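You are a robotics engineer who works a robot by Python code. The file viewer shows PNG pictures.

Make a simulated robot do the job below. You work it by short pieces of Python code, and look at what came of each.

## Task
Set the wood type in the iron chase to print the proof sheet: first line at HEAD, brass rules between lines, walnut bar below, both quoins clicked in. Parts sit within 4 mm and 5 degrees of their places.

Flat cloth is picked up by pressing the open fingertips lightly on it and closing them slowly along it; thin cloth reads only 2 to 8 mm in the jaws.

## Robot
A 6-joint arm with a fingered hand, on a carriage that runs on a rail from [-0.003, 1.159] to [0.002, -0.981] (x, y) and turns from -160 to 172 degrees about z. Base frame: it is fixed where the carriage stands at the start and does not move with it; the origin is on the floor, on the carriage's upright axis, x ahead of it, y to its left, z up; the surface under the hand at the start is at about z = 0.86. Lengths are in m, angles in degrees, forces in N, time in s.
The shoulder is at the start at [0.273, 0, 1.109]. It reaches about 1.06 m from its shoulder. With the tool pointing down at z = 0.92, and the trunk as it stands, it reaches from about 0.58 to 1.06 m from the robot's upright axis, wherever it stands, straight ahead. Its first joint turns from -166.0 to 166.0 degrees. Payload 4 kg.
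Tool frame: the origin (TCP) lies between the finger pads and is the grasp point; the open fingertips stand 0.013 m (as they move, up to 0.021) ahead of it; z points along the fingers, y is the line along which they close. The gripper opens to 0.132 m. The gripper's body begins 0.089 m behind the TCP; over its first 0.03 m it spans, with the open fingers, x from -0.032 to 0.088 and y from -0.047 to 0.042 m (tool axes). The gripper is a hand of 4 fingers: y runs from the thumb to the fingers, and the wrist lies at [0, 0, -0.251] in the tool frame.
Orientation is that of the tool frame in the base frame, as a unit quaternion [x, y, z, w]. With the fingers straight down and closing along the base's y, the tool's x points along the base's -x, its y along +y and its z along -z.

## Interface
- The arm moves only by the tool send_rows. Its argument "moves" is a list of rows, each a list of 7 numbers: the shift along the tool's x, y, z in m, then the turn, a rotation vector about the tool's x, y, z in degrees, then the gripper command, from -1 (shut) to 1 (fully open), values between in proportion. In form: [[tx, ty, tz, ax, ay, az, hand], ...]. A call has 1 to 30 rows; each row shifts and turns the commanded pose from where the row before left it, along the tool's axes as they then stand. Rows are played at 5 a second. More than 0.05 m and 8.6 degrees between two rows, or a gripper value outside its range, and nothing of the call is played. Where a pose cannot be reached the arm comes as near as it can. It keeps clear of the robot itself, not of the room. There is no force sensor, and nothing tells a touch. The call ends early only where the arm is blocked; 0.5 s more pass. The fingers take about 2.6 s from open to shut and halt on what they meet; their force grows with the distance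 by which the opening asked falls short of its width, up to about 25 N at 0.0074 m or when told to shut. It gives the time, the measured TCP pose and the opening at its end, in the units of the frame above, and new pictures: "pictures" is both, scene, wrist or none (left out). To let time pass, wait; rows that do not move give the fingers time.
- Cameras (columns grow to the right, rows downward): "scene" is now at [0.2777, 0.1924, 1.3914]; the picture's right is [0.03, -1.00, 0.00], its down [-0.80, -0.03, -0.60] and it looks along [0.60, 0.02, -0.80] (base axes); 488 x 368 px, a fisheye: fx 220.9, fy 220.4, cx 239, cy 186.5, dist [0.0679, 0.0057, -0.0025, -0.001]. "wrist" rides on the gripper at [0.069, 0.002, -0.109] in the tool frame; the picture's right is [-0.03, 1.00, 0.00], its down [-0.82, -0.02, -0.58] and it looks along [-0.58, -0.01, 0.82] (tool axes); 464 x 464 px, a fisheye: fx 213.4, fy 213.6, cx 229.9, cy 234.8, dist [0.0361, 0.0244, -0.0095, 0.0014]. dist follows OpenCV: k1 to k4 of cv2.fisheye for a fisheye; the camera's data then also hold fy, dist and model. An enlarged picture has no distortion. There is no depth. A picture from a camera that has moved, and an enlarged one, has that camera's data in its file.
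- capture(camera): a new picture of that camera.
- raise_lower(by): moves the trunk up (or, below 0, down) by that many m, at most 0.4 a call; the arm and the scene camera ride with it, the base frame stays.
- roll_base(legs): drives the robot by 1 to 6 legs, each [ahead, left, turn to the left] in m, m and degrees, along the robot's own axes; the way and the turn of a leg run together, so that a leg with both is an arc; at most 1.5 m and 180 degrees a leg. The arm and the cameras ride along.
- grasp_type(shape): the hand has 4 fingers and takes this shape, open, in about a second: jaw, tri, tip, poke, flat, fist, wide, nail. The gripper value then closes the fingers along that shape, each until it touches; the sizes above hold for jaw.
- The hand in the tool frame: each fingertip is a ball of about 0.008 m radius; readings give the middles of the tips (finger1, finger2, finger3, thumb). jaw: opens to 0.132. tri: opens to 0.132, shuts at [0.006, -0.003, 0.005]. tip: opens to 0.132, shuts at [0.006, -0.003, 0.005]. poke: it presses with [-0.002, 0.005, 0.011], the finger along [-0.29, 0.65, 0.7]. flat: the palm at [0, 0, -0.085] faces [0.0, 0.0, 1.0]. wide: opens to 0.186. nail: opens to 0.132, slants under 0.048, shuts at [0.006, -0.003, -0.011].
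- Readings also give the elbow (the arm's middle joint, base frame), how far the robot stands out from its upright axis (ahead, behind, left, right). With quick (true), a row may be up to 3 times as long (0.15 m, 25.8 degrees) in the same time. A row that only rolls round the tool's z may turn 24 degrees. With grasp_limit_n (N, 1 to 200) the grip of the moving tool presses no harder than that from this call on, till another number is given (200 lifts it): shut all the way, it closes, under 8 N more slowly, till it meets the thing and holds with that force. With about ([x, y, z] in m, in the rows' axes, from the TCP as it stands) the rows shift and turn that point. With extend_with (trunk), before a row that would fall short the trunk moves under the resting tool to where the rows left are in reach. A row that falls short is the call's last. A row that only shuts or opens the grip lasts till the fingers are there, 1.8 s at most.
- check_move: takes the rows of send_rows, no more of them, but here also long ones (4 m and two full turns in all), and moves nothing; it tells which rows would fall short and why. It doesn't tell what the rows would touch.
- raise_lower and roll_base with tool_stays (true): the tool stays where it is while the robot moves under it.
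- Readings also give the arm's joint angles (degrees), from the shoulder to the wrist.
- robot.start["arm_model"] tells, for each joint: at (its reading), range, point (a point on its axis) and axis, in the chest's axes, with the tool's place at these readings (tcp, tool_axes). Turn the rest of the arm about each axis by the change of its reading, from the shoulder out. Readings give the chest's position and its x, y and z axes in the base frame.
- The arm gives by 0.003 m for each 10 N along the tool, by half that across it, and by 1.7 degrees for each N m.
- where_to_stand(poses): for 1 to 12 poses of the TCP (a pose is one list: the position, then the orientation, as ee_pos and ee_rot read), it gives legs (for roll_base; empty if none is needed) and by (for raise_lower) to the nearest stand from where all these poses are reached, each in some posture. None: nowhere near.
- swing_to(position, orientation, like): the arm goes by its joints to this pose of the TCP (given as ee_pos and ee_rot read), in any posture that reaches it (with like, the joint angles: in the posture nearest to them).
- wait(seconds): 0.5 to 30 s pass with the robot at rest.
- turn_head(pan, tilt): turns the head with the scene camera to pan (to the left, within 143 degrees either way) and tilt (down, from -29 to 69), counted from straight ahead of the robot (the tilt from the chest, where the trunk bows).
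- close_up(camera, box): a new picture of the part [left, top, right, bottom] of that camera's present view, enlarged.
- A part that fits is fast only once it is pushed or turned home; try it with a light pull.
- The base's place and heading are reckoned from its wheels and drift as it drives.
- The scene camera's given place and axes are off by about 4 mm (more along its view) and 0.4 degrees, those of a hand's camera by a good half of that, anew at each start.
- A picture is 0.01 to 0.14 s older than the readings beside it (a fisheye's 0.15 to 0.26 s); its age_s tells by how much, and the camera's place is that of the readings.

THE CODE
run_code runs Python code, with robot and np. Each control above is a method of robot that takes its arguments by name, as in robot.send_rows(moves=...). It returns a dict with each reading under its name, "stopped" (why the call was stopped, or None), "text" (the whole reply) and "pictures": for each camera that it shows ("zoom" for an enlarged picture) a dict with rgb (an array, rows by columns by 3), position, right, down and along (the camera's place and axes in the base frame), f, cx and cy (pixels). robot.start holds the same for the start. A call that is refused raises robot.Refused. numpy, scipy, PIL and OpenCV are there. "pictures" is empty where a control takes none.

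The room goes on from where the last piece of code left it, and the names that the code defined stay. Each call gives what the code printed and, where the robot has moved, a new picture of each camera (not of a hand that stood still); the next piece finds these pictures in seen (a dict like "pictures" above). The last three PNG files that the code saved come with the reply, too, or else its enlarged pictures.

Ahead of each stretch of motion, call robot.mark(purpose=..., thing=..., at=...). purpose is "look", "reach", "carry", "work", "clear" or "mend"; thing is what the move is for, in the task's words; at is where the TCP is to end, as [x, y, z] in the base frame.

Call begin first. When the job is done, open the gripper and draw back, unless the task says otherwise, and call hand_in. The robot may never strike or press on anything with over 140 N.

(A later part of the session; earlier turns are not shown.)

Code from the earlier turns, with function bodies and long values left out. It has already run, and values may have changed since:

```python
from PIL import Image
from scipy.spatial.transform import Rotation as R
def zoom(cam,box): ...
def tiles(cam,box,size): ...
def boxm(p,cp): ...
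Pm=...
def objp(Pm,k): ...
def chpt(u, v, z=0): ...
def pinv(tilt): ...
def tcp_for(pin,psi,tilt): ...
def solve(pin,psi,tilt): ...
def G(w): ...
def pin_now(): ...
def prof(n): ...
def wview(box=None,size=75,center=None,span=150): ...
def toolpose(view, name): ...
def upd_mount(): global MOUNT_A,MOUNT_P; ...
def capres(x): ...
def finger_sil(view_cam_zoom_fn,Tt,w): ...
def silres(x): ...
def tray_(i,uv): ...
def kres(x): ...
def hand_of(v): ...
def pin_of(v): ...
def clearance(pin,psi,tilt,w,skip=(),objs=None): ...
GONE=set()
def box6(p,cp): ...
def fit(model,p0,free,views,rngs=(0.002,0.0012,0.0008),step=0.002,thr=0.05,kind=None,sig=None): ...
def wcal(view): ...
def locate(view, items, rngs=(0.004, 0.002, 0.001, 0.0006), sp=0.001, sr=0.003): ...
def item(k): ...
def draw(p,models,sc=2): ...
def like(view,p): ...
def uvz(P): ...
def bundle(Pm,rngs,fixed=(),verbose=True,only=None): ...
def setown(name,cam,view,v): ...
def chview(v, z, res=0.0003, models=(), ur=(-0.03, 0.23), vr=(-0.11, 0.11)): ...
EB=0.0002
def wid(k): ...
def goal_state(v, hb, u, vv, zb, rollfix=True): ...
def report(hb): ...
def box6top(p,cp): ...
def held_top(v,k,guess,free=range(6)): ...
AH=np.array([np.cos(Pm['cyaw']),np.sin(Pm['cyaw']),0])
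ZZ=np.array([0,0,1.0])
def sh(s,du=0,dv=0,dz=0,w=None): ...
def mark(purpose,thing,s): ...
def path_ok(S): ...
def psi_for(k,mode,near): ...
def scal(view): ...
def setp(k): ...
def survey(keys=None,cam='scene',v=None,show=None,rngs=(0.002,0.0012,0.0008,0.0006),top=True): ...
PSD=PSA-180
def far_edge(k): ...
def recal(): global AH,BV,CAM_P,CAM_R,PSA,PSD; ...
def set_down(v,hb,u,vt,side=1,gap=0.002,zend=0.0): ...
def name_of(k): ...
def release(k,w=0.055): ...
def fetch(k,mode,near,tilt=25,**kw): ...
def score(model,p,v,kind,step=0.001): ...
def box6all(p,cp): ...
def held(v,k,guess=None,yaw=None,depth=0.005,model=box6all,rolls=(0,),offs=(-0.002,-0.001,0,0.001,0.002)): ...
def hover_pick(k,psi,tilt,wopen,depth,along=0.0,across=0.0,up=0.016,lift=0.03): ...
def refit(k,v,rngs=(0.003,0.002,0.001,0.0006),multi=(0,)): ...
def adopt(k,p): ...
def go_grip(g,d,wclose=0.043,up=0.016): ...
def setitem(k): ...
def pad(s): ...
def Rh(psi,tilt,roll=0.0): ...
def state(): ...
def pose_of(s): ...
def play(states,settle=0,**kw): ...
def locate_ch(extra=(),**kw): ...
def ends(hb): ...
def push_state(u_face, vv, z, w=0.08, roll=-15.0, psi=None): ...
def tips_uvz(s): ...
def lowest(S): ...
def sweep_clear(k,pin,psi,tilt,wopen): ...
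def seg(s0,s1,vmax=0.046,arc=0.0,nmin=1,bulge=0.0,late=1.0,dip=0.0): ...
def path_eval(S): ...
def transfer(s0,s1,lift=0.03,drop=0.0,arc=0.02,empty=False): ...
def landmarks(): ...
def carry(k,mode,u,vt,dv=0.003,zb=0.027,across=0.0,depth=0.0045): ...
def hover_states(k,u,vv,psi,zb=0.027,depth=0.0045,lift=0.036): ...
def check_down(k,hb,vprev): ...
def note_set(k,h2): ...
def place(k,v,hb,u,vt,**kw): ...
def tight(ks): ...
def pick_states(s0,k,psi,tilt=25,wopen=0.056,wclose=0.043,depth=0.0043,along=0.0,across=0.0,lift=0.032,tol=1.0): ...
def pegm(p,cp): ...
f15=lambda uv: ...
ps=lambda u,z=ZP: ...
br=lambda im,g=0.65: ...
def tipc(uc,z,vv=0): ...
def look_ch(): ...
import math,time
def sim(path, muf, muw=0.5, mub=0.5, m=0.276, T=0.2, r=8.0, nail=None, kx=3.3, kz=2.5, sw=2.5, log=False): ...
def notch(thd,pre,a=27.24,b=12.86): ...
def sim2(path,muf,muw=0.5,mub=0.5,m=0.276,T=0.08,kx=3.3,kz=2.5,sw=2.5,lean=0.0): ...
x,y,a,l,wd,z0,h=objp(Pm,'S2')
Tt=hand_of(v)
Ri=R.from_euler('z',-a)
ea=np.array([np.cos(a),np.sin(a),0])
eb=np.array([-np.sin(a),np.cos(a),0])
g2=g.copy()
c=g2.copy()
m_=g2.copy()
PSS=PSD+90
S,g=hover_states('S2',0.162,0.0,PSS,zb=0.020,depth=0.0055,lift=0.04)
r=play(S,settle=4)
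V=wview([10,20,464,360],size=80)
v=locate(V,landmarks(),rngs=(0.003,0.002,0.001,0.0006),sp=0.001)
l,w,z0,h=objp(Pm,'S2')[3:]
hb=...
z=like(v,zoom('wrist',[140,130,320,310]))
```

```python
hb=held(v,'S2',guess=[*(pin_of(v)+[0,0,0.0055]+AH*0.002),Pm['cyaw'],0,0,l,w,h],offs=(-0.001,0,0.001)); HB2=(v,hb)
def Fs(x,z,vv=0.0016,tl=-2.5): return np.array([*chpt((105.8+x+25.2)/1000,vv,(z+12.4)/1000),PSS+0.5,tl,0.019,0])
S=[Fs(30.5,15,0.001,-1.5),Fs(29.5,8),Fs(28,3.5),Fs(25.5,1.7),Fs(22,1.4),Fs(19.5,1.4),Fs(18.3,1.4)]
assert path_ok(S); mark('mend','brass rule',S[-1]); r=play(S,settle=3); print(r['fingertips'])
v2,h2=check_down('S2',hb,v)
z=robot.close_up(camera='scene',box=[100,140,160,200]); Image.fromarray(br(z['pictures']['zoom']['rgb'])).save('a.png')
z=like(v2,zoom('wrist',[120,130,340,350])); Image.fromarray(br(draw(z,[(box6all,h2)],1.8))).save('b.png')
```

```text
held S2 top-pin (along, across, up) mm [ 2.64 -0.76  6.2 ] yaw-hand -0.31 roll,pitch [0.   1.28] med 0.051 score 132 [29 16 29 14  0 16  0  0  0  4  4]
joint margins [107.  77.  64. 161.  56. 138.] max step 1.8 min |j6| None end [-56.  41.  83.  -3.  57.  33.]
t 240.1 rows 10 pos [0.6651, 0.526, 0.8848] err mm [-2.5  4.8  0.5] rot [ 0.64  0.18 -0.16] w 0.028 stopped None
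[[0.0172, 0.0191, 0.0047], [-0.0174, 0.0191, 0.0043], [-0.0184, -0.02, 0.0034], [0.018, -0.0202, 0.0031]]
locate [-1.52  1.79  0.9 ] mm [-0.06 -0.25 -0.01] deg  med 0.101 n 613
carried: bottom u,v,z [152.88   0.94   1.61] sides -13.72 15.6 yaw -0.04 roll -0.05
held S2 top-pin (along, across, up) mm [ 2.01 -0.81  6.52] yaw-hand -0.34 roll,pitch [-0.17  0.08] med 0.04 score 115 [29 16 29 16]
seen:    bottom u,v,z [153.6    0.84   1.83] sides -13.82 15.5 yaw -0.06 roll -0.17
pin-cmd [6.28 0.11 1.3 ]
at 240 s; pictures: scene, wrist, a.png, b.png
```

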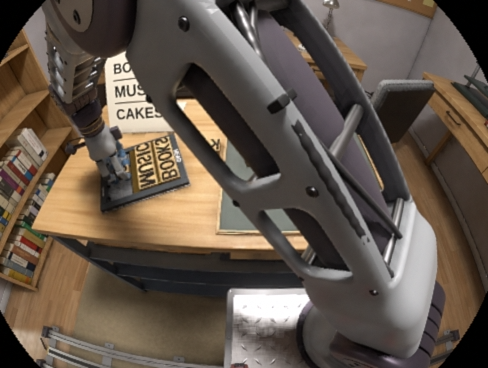

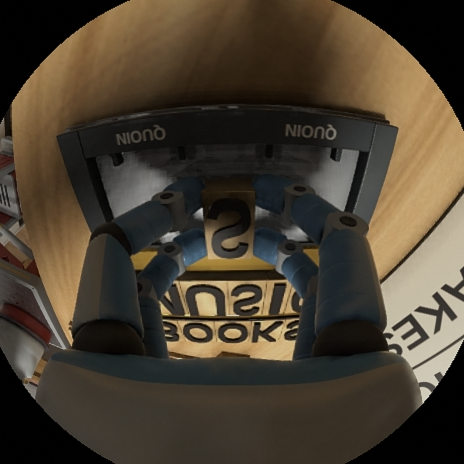

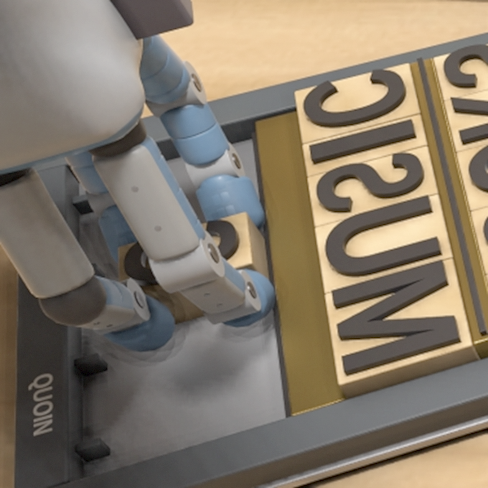

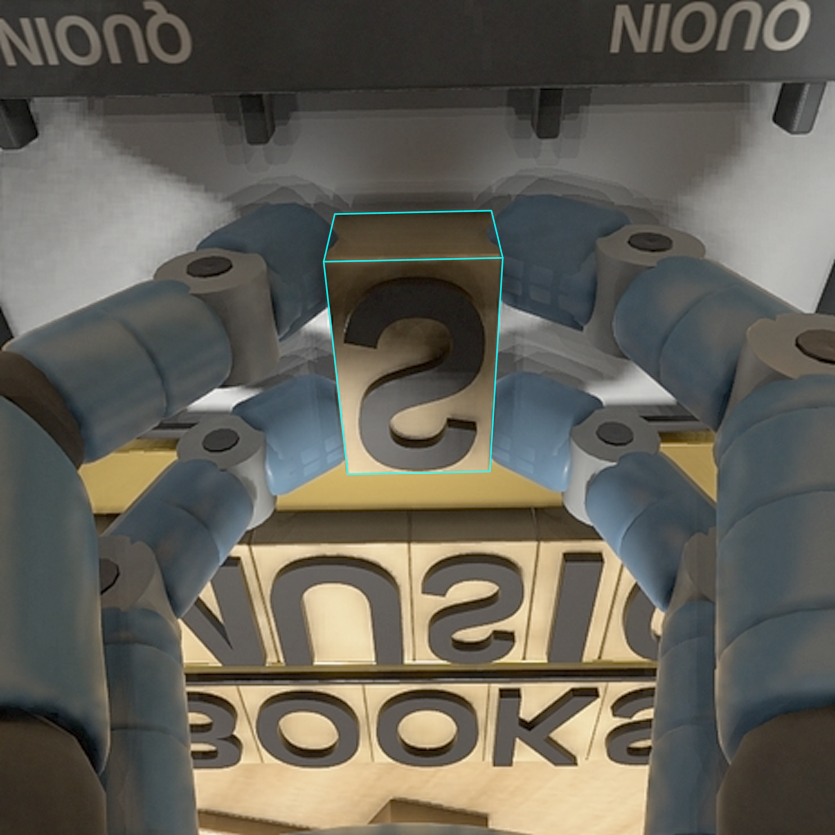

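```python
S=[Fs(19.6,2.4),Fs(20.1,4.2),Fs(20.5,6.5),Fs(20.8,9.0),Fs(20.8,10.5)]
mark('mend','brass rule',S[-1]); r=play(S,settle=1); print(r['fingertips'])
z=robot.close_up(camera='scene',box=[110,150,160,200]); Image.fromarray(br(z['pictures']['zoom']['rgb'])).save('a.png')
z=zoom('wrist',[120,130,340,350]); Image.fromarray(br(z['rgb'])).resize((836,836)).save('b.png')
```

```text
t 241.6 rows 6 pos [0.6658, 0.5247, 0.893] err mm [-0.8  1.2 -0.4] rot [ 0.32  0.11 -0.22] w 0.0281 stopped None
[[0.0172, 0.0191, 0.0047], [-0.0174, 0.0191, 0.0043], [-0.0184, -0.02, 0.0034], [0.018, -0.0202, 0.0031]]
at 242 s; pictures: scene, wrist, a.png, b.png
```

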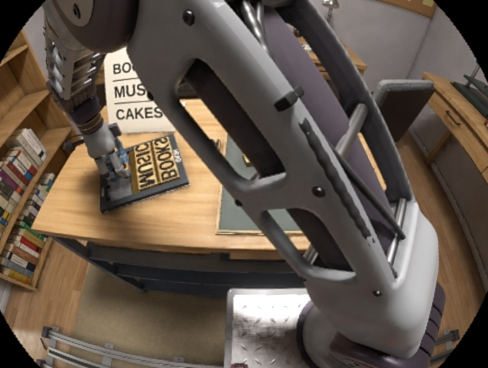

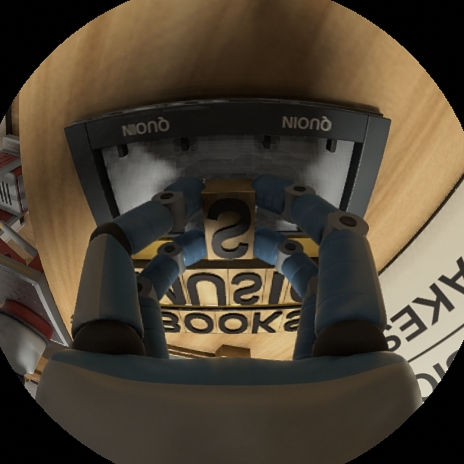

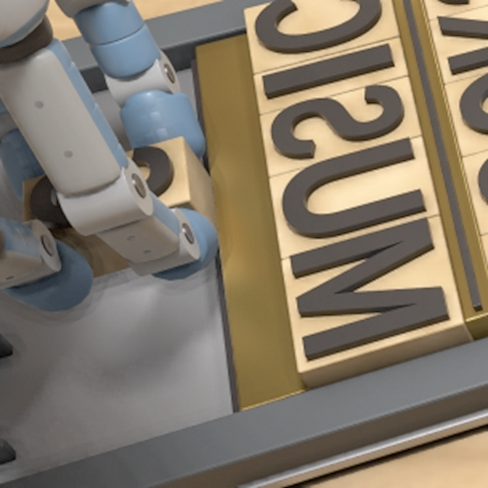

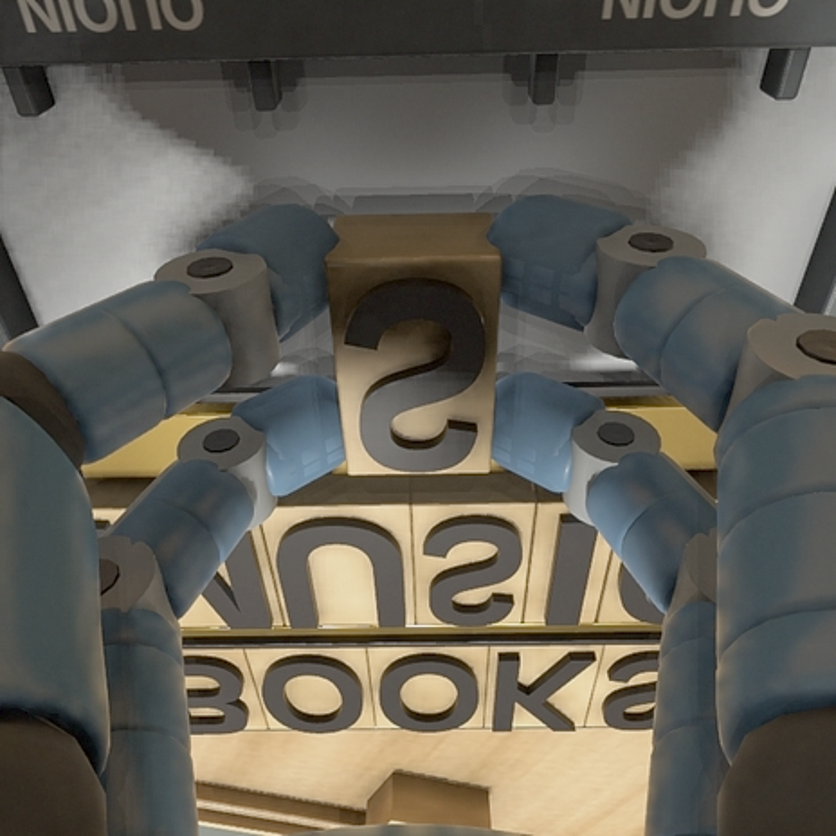

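```python
v3,h3=check_down('S2',hb,v)
VS=scal(tiles('scene',[100,140,190,210],30))
VS=locate(VS,[item('CH')]+[setitem(k) for k in ('B','O1','O2','K1','S3','R1')],rngs=(0.002,0.001,0.0006),sp=0.001) if False else VS
survey(['B','O1','O2','K1','S3','R1','M','U','S1','I','C2'],v=VS)
z=like(VS,zoom('scene',[112,158,142,188])); Image.fromarray(br(draw(z,[(box6all,h3),item('CH')[:2]],2))).save('a.png')
```

```text
locate [-0.73  1.18 -1.64] mm [-0.09 -0.19 -0.06] deg  med 0.084 n 616
carried: bottom u,v,z [149.73   0.95  10.67] sides -13.71 15.61 yaw -0.05 roll -0.33
held S2 top-pin (along, across, up) mm [ 2.22 -0.75  6.46] yaw-hand -0.31 roll,pitch [-0.3  -0.67] med 0.032 score 118 [29 16 29 16]
seen:    bottom u,v,z [150.09   0.92  10.81] sides -13.74 15.58 yaw -0.04 roll -0.3
pin-cmd [0.75 0.18 1.23]
B   u 24.6 (0.6..48.5) v -67.59 (-83.80..-51.38) yaw 0.12 med 0.05 [21 18 29 18]
O1  u 24.6 (0.6..48.5) v -33.94 (-51.67..-16.22) yaw 0.03 med 0.07 [13 20 24 20]
O2  u 24.6 (0.6..48.5) v 1.46 (-16.26..19.18) yaw 0.06 med 0.06 [14 20 20 20]
K1  u 24.6 (0.7..48.5) v 35.79 (19.37..52.21) yaw 0.12 med 0.08 [27 19 19 19]
S3  u 24.6 (0.7..48.5) v 68.10 (53.44..82.76) yaw 0.11 med 0.06 [14 16 24 16]
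R1  u 53.1 (48.2..58.0) v -0.41 (-83.33..82.51) yaw 0.00 med 0.07 [106   3 107   3]
M   u 82.7 (58.8..106.6) v -60.95 (-83.96..-37.94) yaw 0.12 med 0.05 [ 3 27 29 27]
U   u 82.7 (58.8..106.6) v -18.75 (-37.01..-0.50) yaw 0.04 med 0.07 [22 21 29 21]
S1  u 82.7 (58.8..106.6) v 14.52 (-0.14..29.18) yaw 0.17 med 0.08 [25 16 27 16]
I   u 82.7 (58.8..106.6) v 38.37 (28.39..48.35) yaw -0.13 med 0.08 [29 10 24 10]
C2  u 82.7 (58.8..106.6) v 66.31 (49.37..83.25) yaw 0.10 med 0.09 [22 19 29 19]
at 242 s; pictures: a.png
```

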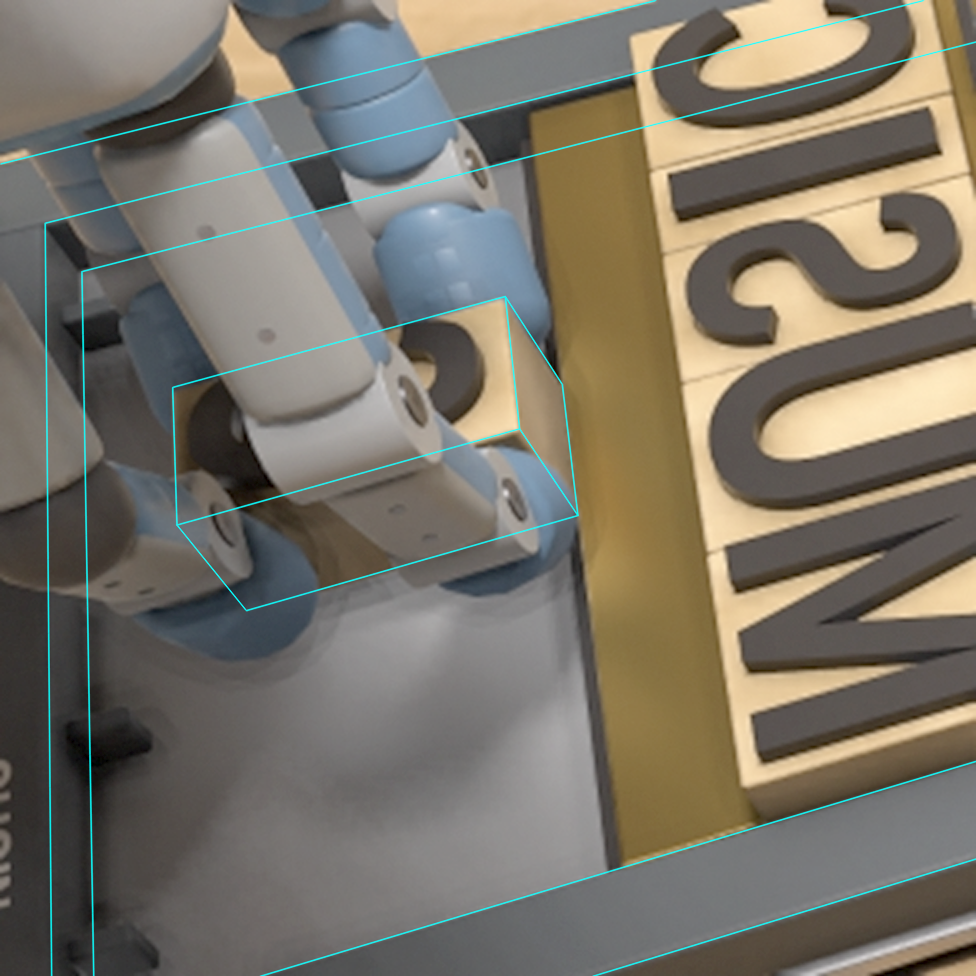

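```python
def sim3(path,muf,muw=0.2,mub=0.2,m=0.276,T=0.08,kx=6.7,kz=3.3,sw=2.5):
    b0,b1=4.95-sw/2,4.95+sw/2
    I=m*(19.8**2+9.9**2)/12*1e-3; M=m*1e-3; x,z,th=9.9,4.95,0.0; vx=vz=om=0.0
    fx,fz,_=path[0]; fm=0.3e-3; fvx=fvz=0; dt=5e-5; st={}; out=[]
    corners=[(-9.9,-4.95),(-9.9,4.95),(9.9,-4.95),(9.9,4.95)]; front=[(9.9,-4.95),(9.9,4.95),(12.9,b0-4.95),(12.9,b1-4.95)]
    boxes=[(-9.9,9.9,-4.95,4.95),(9.9,12.9,b0-4.95,b1-4.95)]; n=int(T/dt)
    def con(key,pen,nx,nz,rvx,rvz,k,mu):
        vn=rvx*nx+rvz*nz; N=max(0,k*pen-k*0.001*vn); vt=-rvx*nz+rvz*nx
        s=st.get(key,0)+vt*dt; f=-k*s-k*0.001*vt
        if abs(f)>mu*N: f=math.copysign(mu*N,f); s=-f/k
        st[key]=s; return N*nx-f*nz,N*nz+f*nx
    for i in range(len(path)):
        p0=path[max(i-1,0)]; p1=path[i]
        for j in range(n):
            cx=p0[0]+(p1[0]-p0[0])*j/n; cz=p0[1]+(p1[1]-p0[1])*j/n; tl=math.radians(p0[2]+(p1[2]-p0[2])*j/n); cl,sl=math.cos(tl),math.sin(tl)
            c,s=math.cos(th),math.sin(th); Fx=0;Fz=-m*9.81;Tq=0
            for q,(a,b) in enumerate(corners):
                rx,rz=a*c-b*s,a*s+b*c; ux,uz=vx-om*rz,vz+om*rx
                if z+rz<0: gx,gz=con(('f',q),-(z+rz),0,1,ux,uz,60,mub); Fx+=gx;Fz+=gz;Tq+=rx*gz-rz*gx
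                else: st.pop(('f',q),None)
                if x+rx<0: gx,gz=con(('w',q),-(x+rx),1,0,ux,uz,60,muw); Fx+=gx;Fz+=gz;Tq+=rx*gz-rz*gx
                else: st.pop(('w',q),None)
            Gx=kx*(cx-fx)-0.08*fvx; Gz=kz*(cz-fz)-0.08*fvz
            for q,(a,b) in enumerate(front):
                rx,rz=a*c-b*s,a*s+b*c; dx,dz=x+rx-fx,z+rz-fz; la,lb=dx*cl+dz*sl,-dx*sl+dz*cl
                if la>0 and 0<lb<19.8:
                    pen,nx,nz=(la,-cl,-sl) if la<lb else (lb,sl,-cl)
                    gx,gz=con(('c',q),pen,nx,nz,vx-om*rz-fvx,vz+om*rx-fvz,60,muf); Fx+=gx;Fz+=gz;Tq+=rx*gz-rz*gx; Gx-=gx;Gz-=gz
                else: st.pop(('c',q),None)
            la,lb=(fx-x)*c+(fz-z)*s,-(fx-x)*s+(fz-z)*c
            for q,(a0,a1,c0,c1) in enumerate(boxes):
                if a0<la<a1 and c0<lb<c1:
                    pen,na,nb=min((a1-la,-1,0),(c1-lb,0,-1),(lb-c0,0,1)); nx,nz=na*c-nb*s,na*s+nb*c; rx,rz=fx-x,fz-z
                    gx,gz=con(('e',q),pen,nx,nz,vx-om*rz-fvx,vz+om*rx-fvz,80,muf); Fx+=gx;Fz+=gz;Tq+=rx*gz-rz*gx; Gx-=gx;Gz-=gz
                else: st.pop(('e',q),None)
            vx+=Fx/M*dt;vz+=Fz/M*dt;om+=Tq/I*dt;x+=vx*dt;z+=vz*dt;th+=om*dt
            fvx+=Gx/fm*dt;fvz+=Gz/fm*dt;fx+=fvx*dt;fz+=fvz*dt
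        out.append((round(math.degrees(th)),round(lb+4.95,1),round(math.hypot(kx*(fx-cx),kz*(fz-cz)))))
    return out
def Hp(thd,pre,b,tl):
    t=math.radians(thd); aa=19.8-pre; return (9.9*math.sin(t)+aa*math.cos(t)-b*math.sin(t),aa*math.sin(t)+b*math.cos(t),tl)
def Hpath(b,pre,ex=0,ez=0):
    P=[(22,b,-2),Hp(0,pre,b,-2)]+[Hp(t,pre*f,b,max(-2,tl)) for t,f,tl in((5,1,-2),(10,1,-2),(16,1,0),(23,1,4),(30,0.9,9),(38,0.8,15),(46,0.7,22),(54,0.6,29),(62,0.5,36),(70,0.4,42),(76,0.3,46))]
    P+=[(P[-1][0]-1,P[-1][1]+3,46),(P[-1][0],P[-1][1]+9,46),(P[-1][0],P[-1][1]+9,46)]
    return [(x+ex,z+ez,t) for x,z,t in P]
for b in(7.2,8.2,9.0):
    for pre in(2.5,4):
        print(b,pre,[(mu,sim3(Hpath(b,pre),mu,mu,mu,T=0.07)[-1][0]) for mu in(0.1,0.13,0.16,0.2,0.25,0.3)])
print(sim3(Hpath(8.2,3.5),0.2))
PL=[(26,2,-2),(18.3,2,-2),(19.1,3,-2),(19.6,4.8,-2),(20,7,-2),(20.3,9.6,-2),(20.3,11.1,-2)]
print('last try',[(mu,sim3(PL,mu,mu,mu,T=0.15)[-1][0]) for mu in(0.15,0.2,0.25,0.3,0.35,0.4)])
```

```text
7.2 2.5 [(0.1, 0), (0.13, 90), (0.16, 90), (0.2, 90), (0.25, 90), (0.3, 90)]
7.2 4 [(0.1, 90), (0.13, 90), (0.16, 90), (0.2, 90), (0.25, 90), (0.3, 90)]
8.2 2.5 [(0.1, 90), (0.13, 90), (0.16, 90), (0.2, 90), (0.25, 90), (0.3, 90)]
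8.2 4 [(0.1, 90), (0.13, 90), (0.16, 90), (0.2, 90), (0.25, 90), (0.3, 90)]
9.0 2.5 [(0.1, 90), (0.13, 90), (0.16, 90), (0.2, 90), (0.25, 90), (0.3, 90)]
9.0 4 [(0.1, 90), (0.13, 90), (0.16, 90), (0.2, 90), (0.25, 90), (0.3, 90)]
[(0, 8.2, 0), (1, 8.2, 21), (2, 8.2, 20), (5, 8.3, 20), (11, 8.3, 20), (20, 8.3, 20), (29, 8.2, 17), (39, 8.2, 13), (47, 8.2, 10), (55, 8.2, 7), (64, 7.8, 5), (71, 7.9, 4), (77, 8.0, 3), (84, 7.0, 3), (90, 3.9, 6), (90, 3.7, 0)]
last try [(0.15, 19), (0.2, 18), (0.25, 22), (0.3, 22), (0.35, 22), (0.4, 22)]
at 242 s; pictures: none, as the robot has not moved
```

```python
def Fe(x,z,tl,vv=0.0010):
    t=np.radians(tl); pu=106.0+x+26.1*np.cos(t)-14.1*np.sin(t)-0.75; pz=z+26.1*np.sin(t)+14.1*np.cos(t)-1.23
    return np.array([*chpt(pu/1000,vv,pz/1000),PSS+0.5,tl,0.019,0])
HP=[(x,z,tl-2) for x,z,tl in Hpath(8.4,3.2)]
print([np.round(q,1).tolist() for q in HP]); assert path_ok([Fe(*q) for q in HP])
S=[Fe(21.3,10.2,-3.5),Fe(21.3,8.4,-4),Fe(20.5,8.2,-4),Fe(18.5,8.4,-4),Fe(16.8,8.6,-4)]
mark('mend','brass rule',S[-1]); r=play(S,settle=3); print(r['fingertips'])
v4,h4=check_down('S2',h3,v3)
VS=scal(tiles('scene',[108,150,150,195],30))
p5,m5,n5,O5=fit(box6all,h4,range(6),[[q for q in v4],VS],rngs=(0.0008,0.0005),step=0.0015,kind=None,sig=[.001,.001,.001,.02,.02,.02]); report(p5); print(np.degrees(p5[5]),m5)
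def edgeF(hb_):
    M=R.from_euler('ZYX',[hb_[3],hb_[5],hb_[4]]); return (uvz(hb_[:3]+M.apply([hb_[6]/2+EB/2,0,-hb_[8]]))*1000).round(2)
print(edgeF(h4),edgeF(p5))
z=like(VS,zoom('scene',[112,158,142,188])); Image.fromarray(br(draw(z,[(box6all,h4)],2))).save('a.png')
```

```text
[[22.0, 8.4, -4.0], [16.6, 8.4, -4.0], [16.7, 9.8, -4.0], [16.6, 11.2, -4.0], [16.4, 12.7, -2.0], [15.9, 14.2, 2.0], [15.4, 15.7, 7.0], [14.5, 17.2, 13.0], [13.3, 18.5, 20.0], [11.7, 19.4, 27.0], [9.9, 20.0, 34.0], [7.7, 20.3, 40.0], [6.0, 20.3, 44.0], [5.0, 23.3, 44.0], [6.0, 29.3, 44.0], [6.0, 29.3, 44.0]]
joint margins [107.  77.  44. 103.  56. 137.] max step 11.2 min |j6| None end [-37.  34. 102.  60.  52. -30.]
t 243.3 rows 8 pos [0.6652, 0.5244, 0.8887] err mm [-1.9  3.5 -1.4] rot [ 0.04  0.29 -0.13] w 0.0285 stopped None
[[0.0172, 0.0191, 0.0047], [-0.0174, 0.0191, 0.0043], [-0.0184, -0.02, 0.0034], [0.018, -0.0202, 0.0031]]
locate [-0.35  1.14  0.64] mm [ 0.   -0.32 -0.01] deg  med 0.103 n 655
carried: bottom u,v,z [150.44  -0.18   6.48] sides -14.84 14.48 yaw -0.02 roll -0.29
held S2 top-pin (along, across, up) mm [ 1.94 -0.83  6.59] yaw-hand -0.39 roll,pitch [ 0.01 -1.64] med 0.028 score 115 [29 16 29 16]
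seen:    bottom u,v,z [ 1.5075e+02 -1.5000e-01  6.5400e+00] sides -14.81 14.51 yaw -0.1 roll 0.01
pin-cmd [ 4.19 -0.32  0.12]
bottom u,v,z [ 1.5061e+02 -8.0000e-02  6.3600e+00] sides -14.74 14.58 yaw -0.09 roll 0.23
-1.6379442439233018 0.06363245672642308
[126.83  -0.19   7.23] [ 1.267e+02 -1.200e-01  7.050e+00]
at 243 s; pictures: scene, wrist, a.png
```

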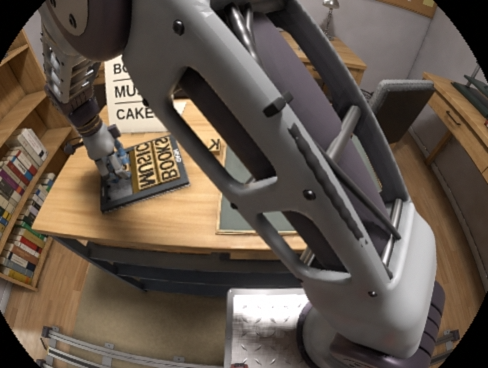

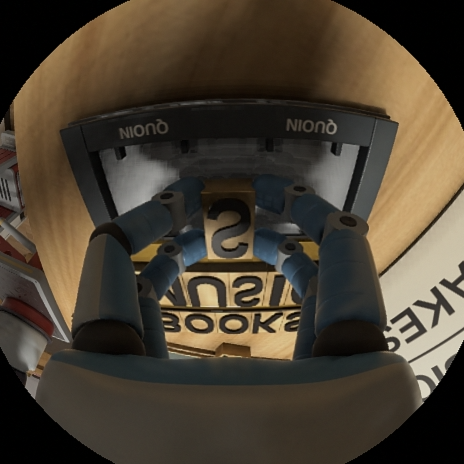

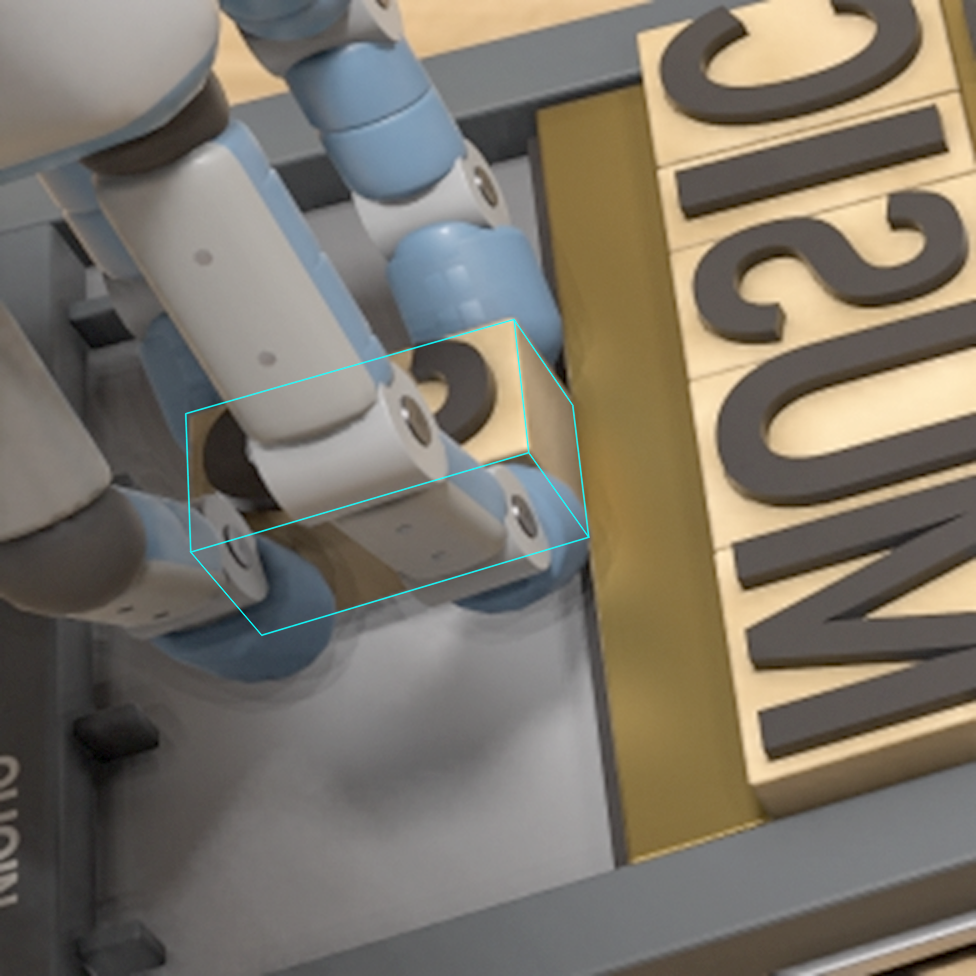

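```python
S=[Fe(x+0.5,z+0.5,tl) for x,z,tl in HP[2:7]]
mark('mend','brass rule',S[-1]); r=play(S,settle=2)
z=robot.close_up(camera='scene',box=[110,150,160,200]); Image.fromarray(br(z['pictures']['zoom']['rgb'])).resize((900,900)).save('a.png')
z=zoom('wrist',[120,130,340,350]); Image.fromarray(br(z['rgb'])).resize((836,836)).save('b.png')
```

```text
t 244.8 rows 7 pos [0.667, 0.5183, 0.9031] err mm [-2.   1.7  0.5] rot [-0.03 -0.02 -0.19] w 0.0285 stopped None
at 245 s; pictures: scene, wrist, a.png, b.png
```

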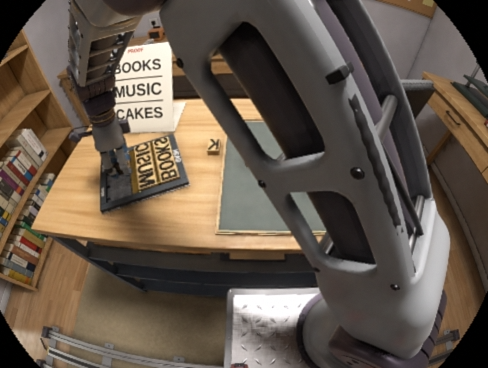

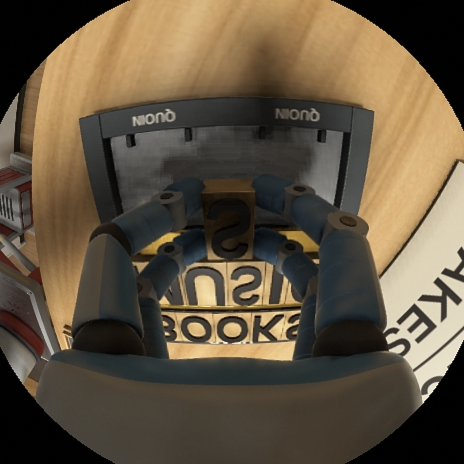

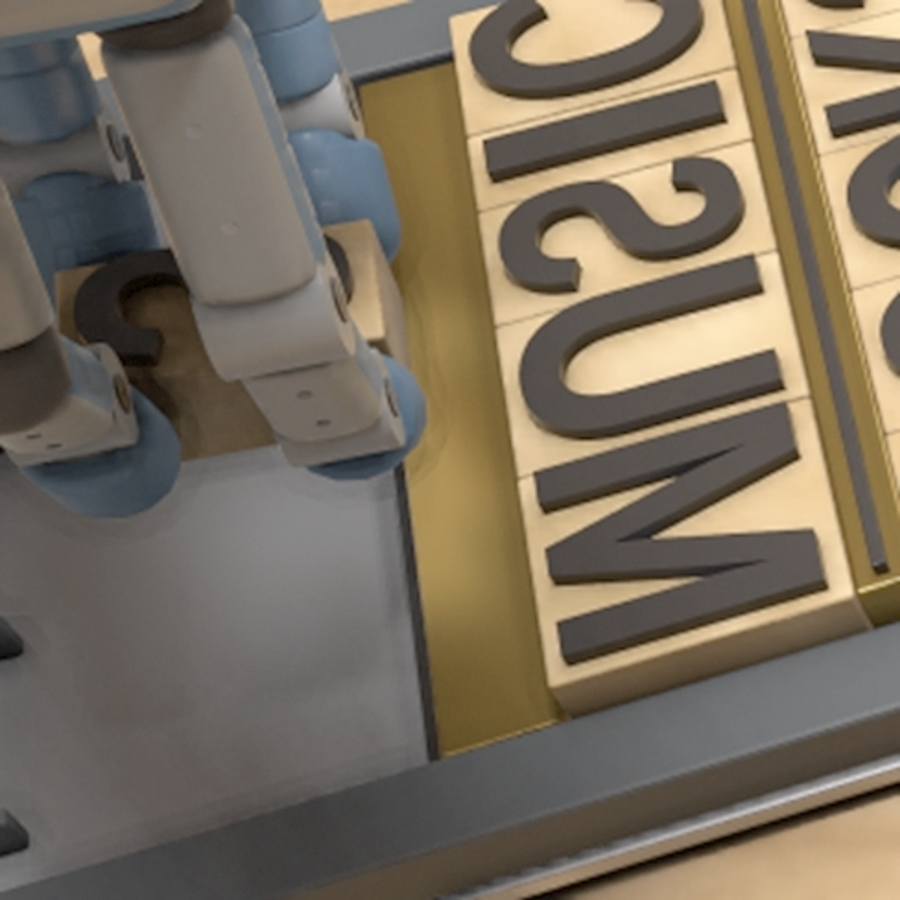

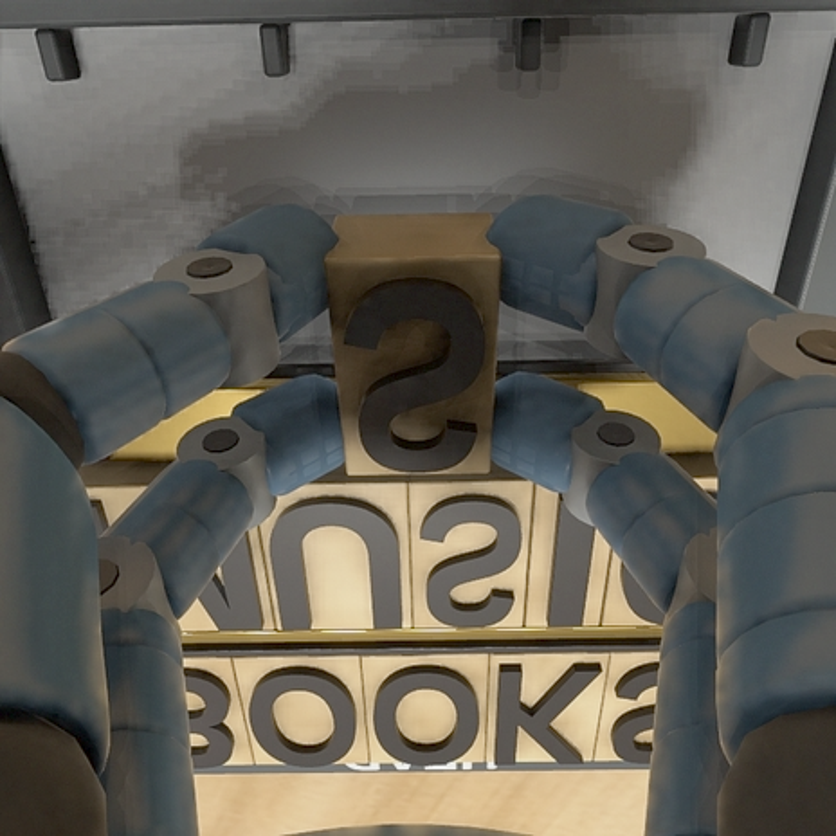

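```python
def big(cam,box,size=900,g=0.6): return np.array(Image.fromarray(br(zoom(cam,box)['rgb'],g)).resize((size,size),Image.LANCZOS))
Image.fromarray(np.hstack([big('scene',[128,180,146,198],700),big('scene',[124,146,142,164],700)])).save('a.png')
Image.fromarray(np.hstack([big('scene',[108,162,138,192],700),big('wrist',[160,165,215,220],700)])).save('b.png')
Image.fromarray(np.hstack([big('wrist',[110,205,180,275],700),big('wrist',[275,200,345,270],700)])).save('c.png')
print(robot.start['text'][:3000] if 'text' in robot.start else robot.start.keys())
```

```text
time_s: 0.0
ee_pos: [0.4811, 0.2873, 1.1812]
ee_rot: [0.0, 1.0, 0.0, 0.0]
grip_width: 0.1319
shape: jaw
fingertips: [[0.0182, 0.0739, 0.0058], [-0.0185, 0.0748, 0.0052], [-0.0175, -0.0734, 0.0049], [0.0179, -0.0745, 0.005]]
joint angles: [-54.2, -6.7, 0.0, 118.6, 0.0, 68.1, -35.8]
elbow: [0.2652, -0.0078, 1.5349]
trunk travel left (down, up): [-0.425, 0.203]
robot x, y, heading: [0.0005, -0.0021, -0.1]
stands out: [0.538, 0.3, 1.39, 1.211]
chest position: [0.2724, -0.0008, 1.11]
chest axes: [[1.0, 0.0, 0.0], [0.0, 1.0, 0.0], [0.0, 0.0, 1.0]]
head pan, tilt: [1.8, 53.1]
at 245 s; pictures: a.png, b.png, c.png
```

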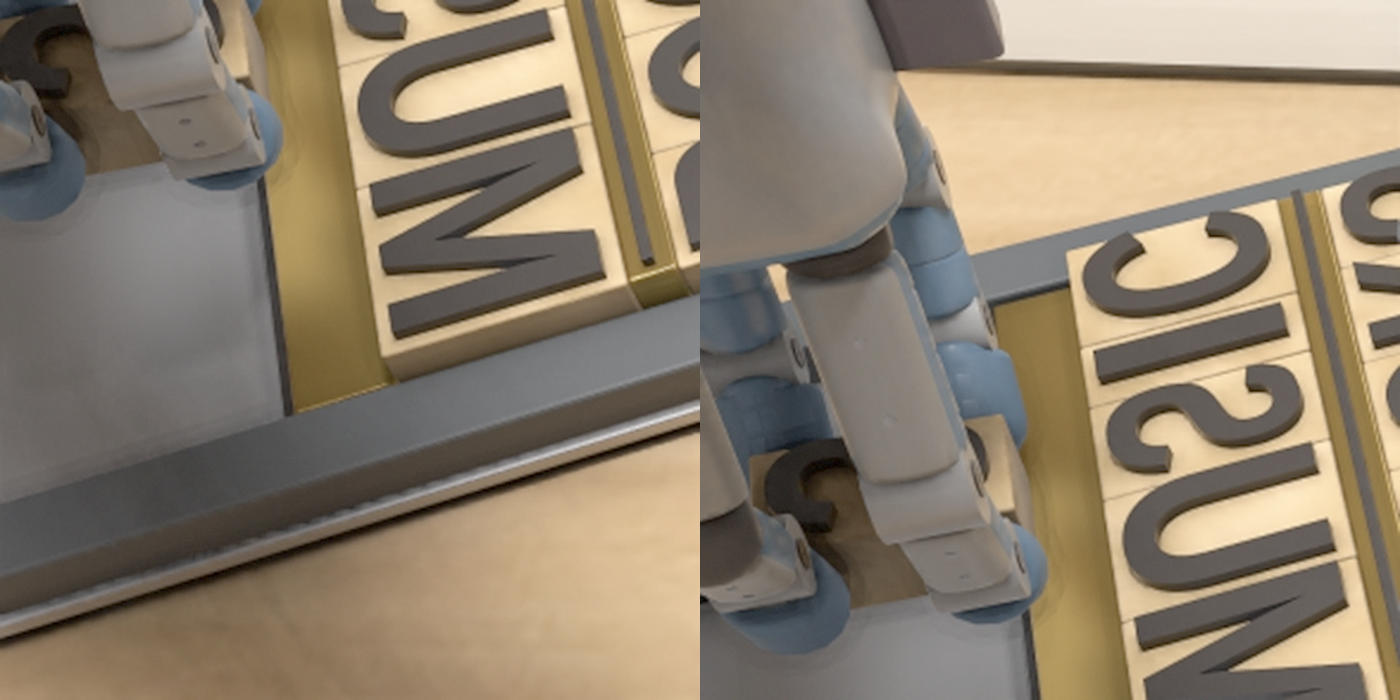

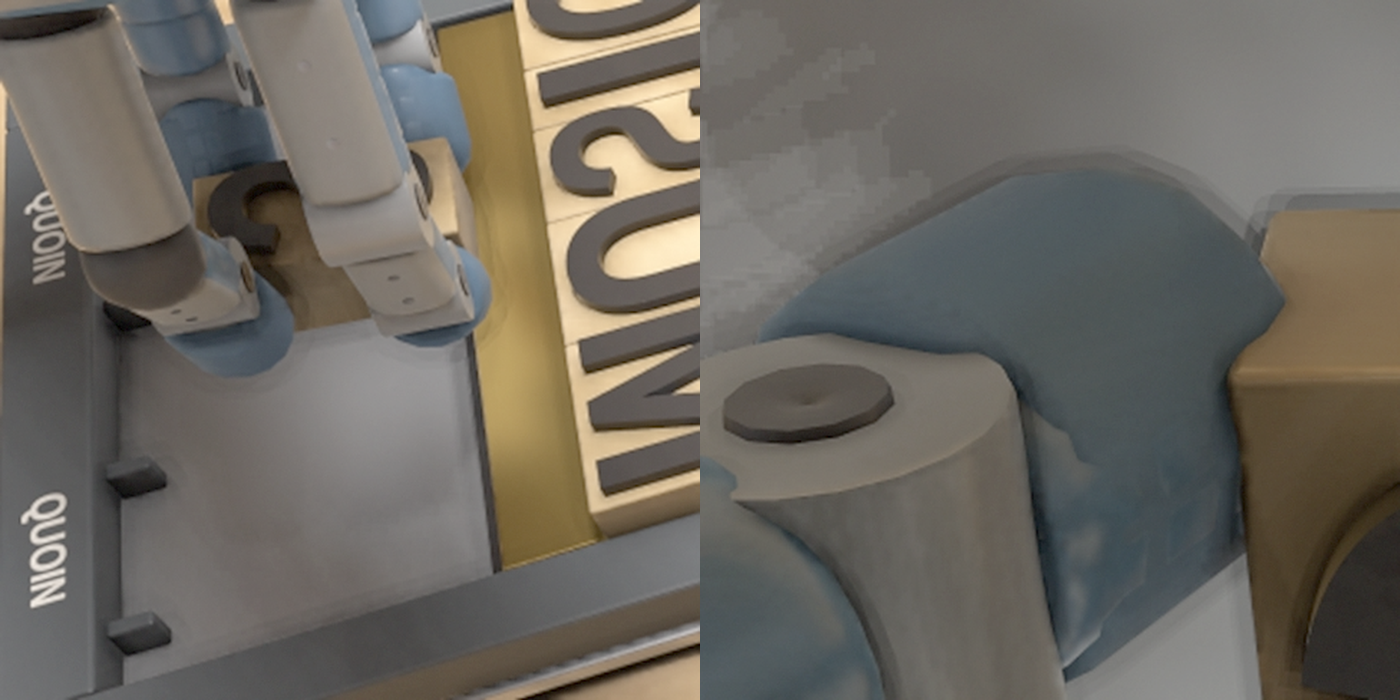

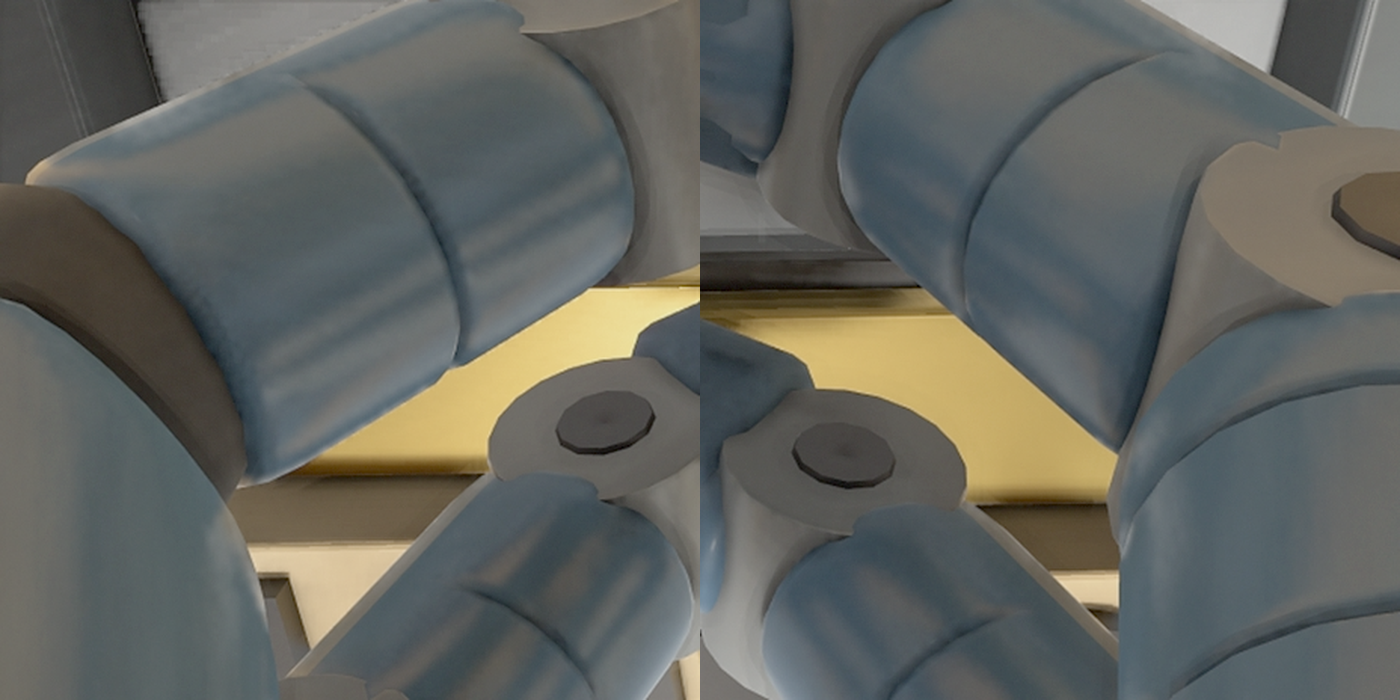

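```python
VS=scal(tiles('scene',[100,135,195,212],24))
survey(['B','S3','R1','M','U','S1','I','C2'],v=VS)
def prof_u(V,z,v0,v1,u0,u1,res=0.0001):
    im=chview(V,z,res,ur=(u0,u1),vr=(v0,v1)).astype(float); return u0*1000+np.arange(im.shape[0])*res*1000,im.mean(1)
for v0,v1 in((-0.078,-0.060),(0.062,0.078)):
    uu,pr=prof_u(VS,0.0099,v0,v1,0.122,0.136)
    gr=np.gradient(pr[:,0]); print(v0,[(round(uu[i],1),round(gr[i],1)) for i in range(1,len(gr)-1) if abs(gr[i])>1.2 and abs(gr[i])>=abs(gr[i-1]) and abs(gr[i])>abs(gr[i+1])])
uu,pr=prof_u(VS,0.0228,-0.07,0.07,0.046,0.060); gr=np.gradient(pr[:,0]); print('strip R1',[(round(uu[i],1),round(gr[i],1)) for i in range(1,len(gr)-1) if abs(gr[i])>1.2 and abs(gr[i])>=abs(gr[i-1]) and abs(gr[i])>abs(gr[i+1])])
Image.fromarray(br(chview(VS,0.0099,0.00016,[item('CH')[:2]],ur=(0.04,0.21),vr=(-0.1,0.1)))).save('a.png')
```

```text
B   u 24.9 (0.9..48.8) v -67.54 (-83.75..-51.32) yaw 0.15 med 0.05 [19 18 29 18]
S3  u 24.9 (1.0..48.8) v 68.08 (53.42..82.74) yaw 0.21 med 0.06 [15 16 23 16]
R1  u 53.4 (48.5..58.3) v -0.38 (-83.30..82.53) yaw 0.01 med 0.07 [106   3 107   3]
M   u 83.0 (59.1..106.9) v -60.88 (-83.89..-37.88) yaw 0.13 med 0.06 [ 3 27 29 27]
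U   u 83.0 (59.1..106.9) v -18.72 (-36.97..-0.46) yaw 0.08 med 0.08 [22 21 29 21]
S1  u 83.0 (59.1..106.9) v 14.51 (-0.15..29.17) yaw 0.38 med 0.09 [26 16 28 16]
I   u 83.0 (59.1..106.9) v 38.46 (28.48..48.43) yaw -0.18 med 0.08 [29 10 24 10]
C2  u 83.0 (59.1..107.0) v 66.36 (49.42..83.30) yaw 0.08 med 0.09 [22 19 29 19]
-0.078 [(np.float64(127.1), np.float64(-5.6)), (np.float64(128.9), np.float64(8.7))]
0.062 [(np.float64(126.5), np.float64(-1.6)), (np.float64(127.2), np.float64(3.2)), (np.float64(128.1), np.float64(-2.0))]
strip R1 [(np.float64(48.3), np.float64(-17.3)), (np.float64(48.9), np.float64(6.5)), (np.float64(49.5), np.float64(-9.3)), (np.float64(52.6), np.float64(-5.2)), (np.float64(55.2), np.float64(7.0)), (np.float64(57.9), np.float64(-4.5)), (np.float64(58.8), np.float64(19.1))]
at 245 s; pictures: a.png
```

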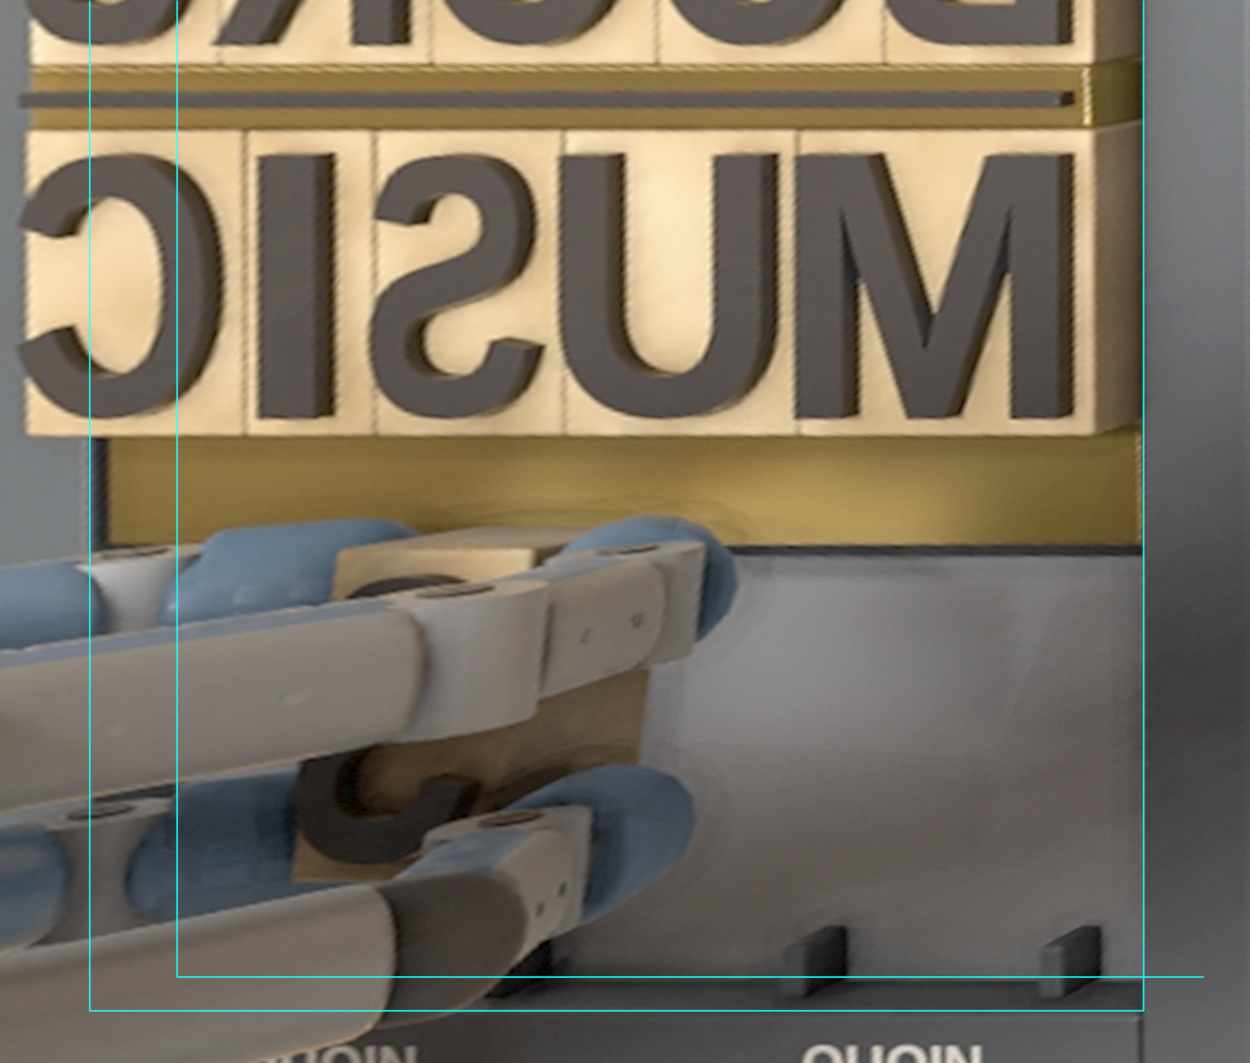

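```python
def Sd(uc,vv,zb,tl=-1.8):  # block centre u, v, bottom z (mm)
    s=Fe(uc-23.9-106.0,zb,tl,vv/1000); return s
S=[Sd(150,6,17.5,3),Sd(157,20,15,-1),Sd(162,37,11),Sd(163,46,7),Sd(163,48.5,3.5),Sd(163,48.8,1.2),Sd(163,48.8,0.3)]
assert path_ok(S); mark('carry','type block S',S[-1]); r=play(S,settle=3)
v6,h6=check_down('S2',h4,v4); print(edgeF(h6),np.degrees(h6[5]))
z=robot.close_up(camera='scene',box=[95,135,165,205]); Image.fromarray(br(z['pictures']['zoom']['rgb'])).resize((900,900)).save('a.png')
```

```text
joint margins [109.  71.  63. 161.  52. 140.] max step 6.0 min |j6| None end [-55.  47.  71.  -2.  62.  31.]
t 246.9 rows 10 pos [0.7038, 0.5556, 0.8838] err mm [-0.7  1.   1. ] rot [ 0.28  0.12 -0.06] w 0.0285 stopped None
locate [ 0.26 -0.07 -0.11] mm [-0.01 -0.   -0.  ] deg  med 0.139 n 607
carried: bottom u,v,z [164.28  47.85   0.36] sides 33.19 62.51 yaw 0.06 roll -0.08
held S2 top-pin (along, across, up) mm [ 2.26 -0.87  6.74] yaw-hand -0.38 roll,pitch [0.04 0.67] med 0.02 score 118 [29 16 28 16]
seen:    bottom u,v,z [164.17  47.85   0.6 ] sides 33.19 62.51 yaw 0.06 roll 0.04
pin-cmd [ 1.32 -0.1   1.31]
[140.25  47.87   0.32] 0.6749668741699836
at 247 s; pictures: scene, wrist, a.png
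```

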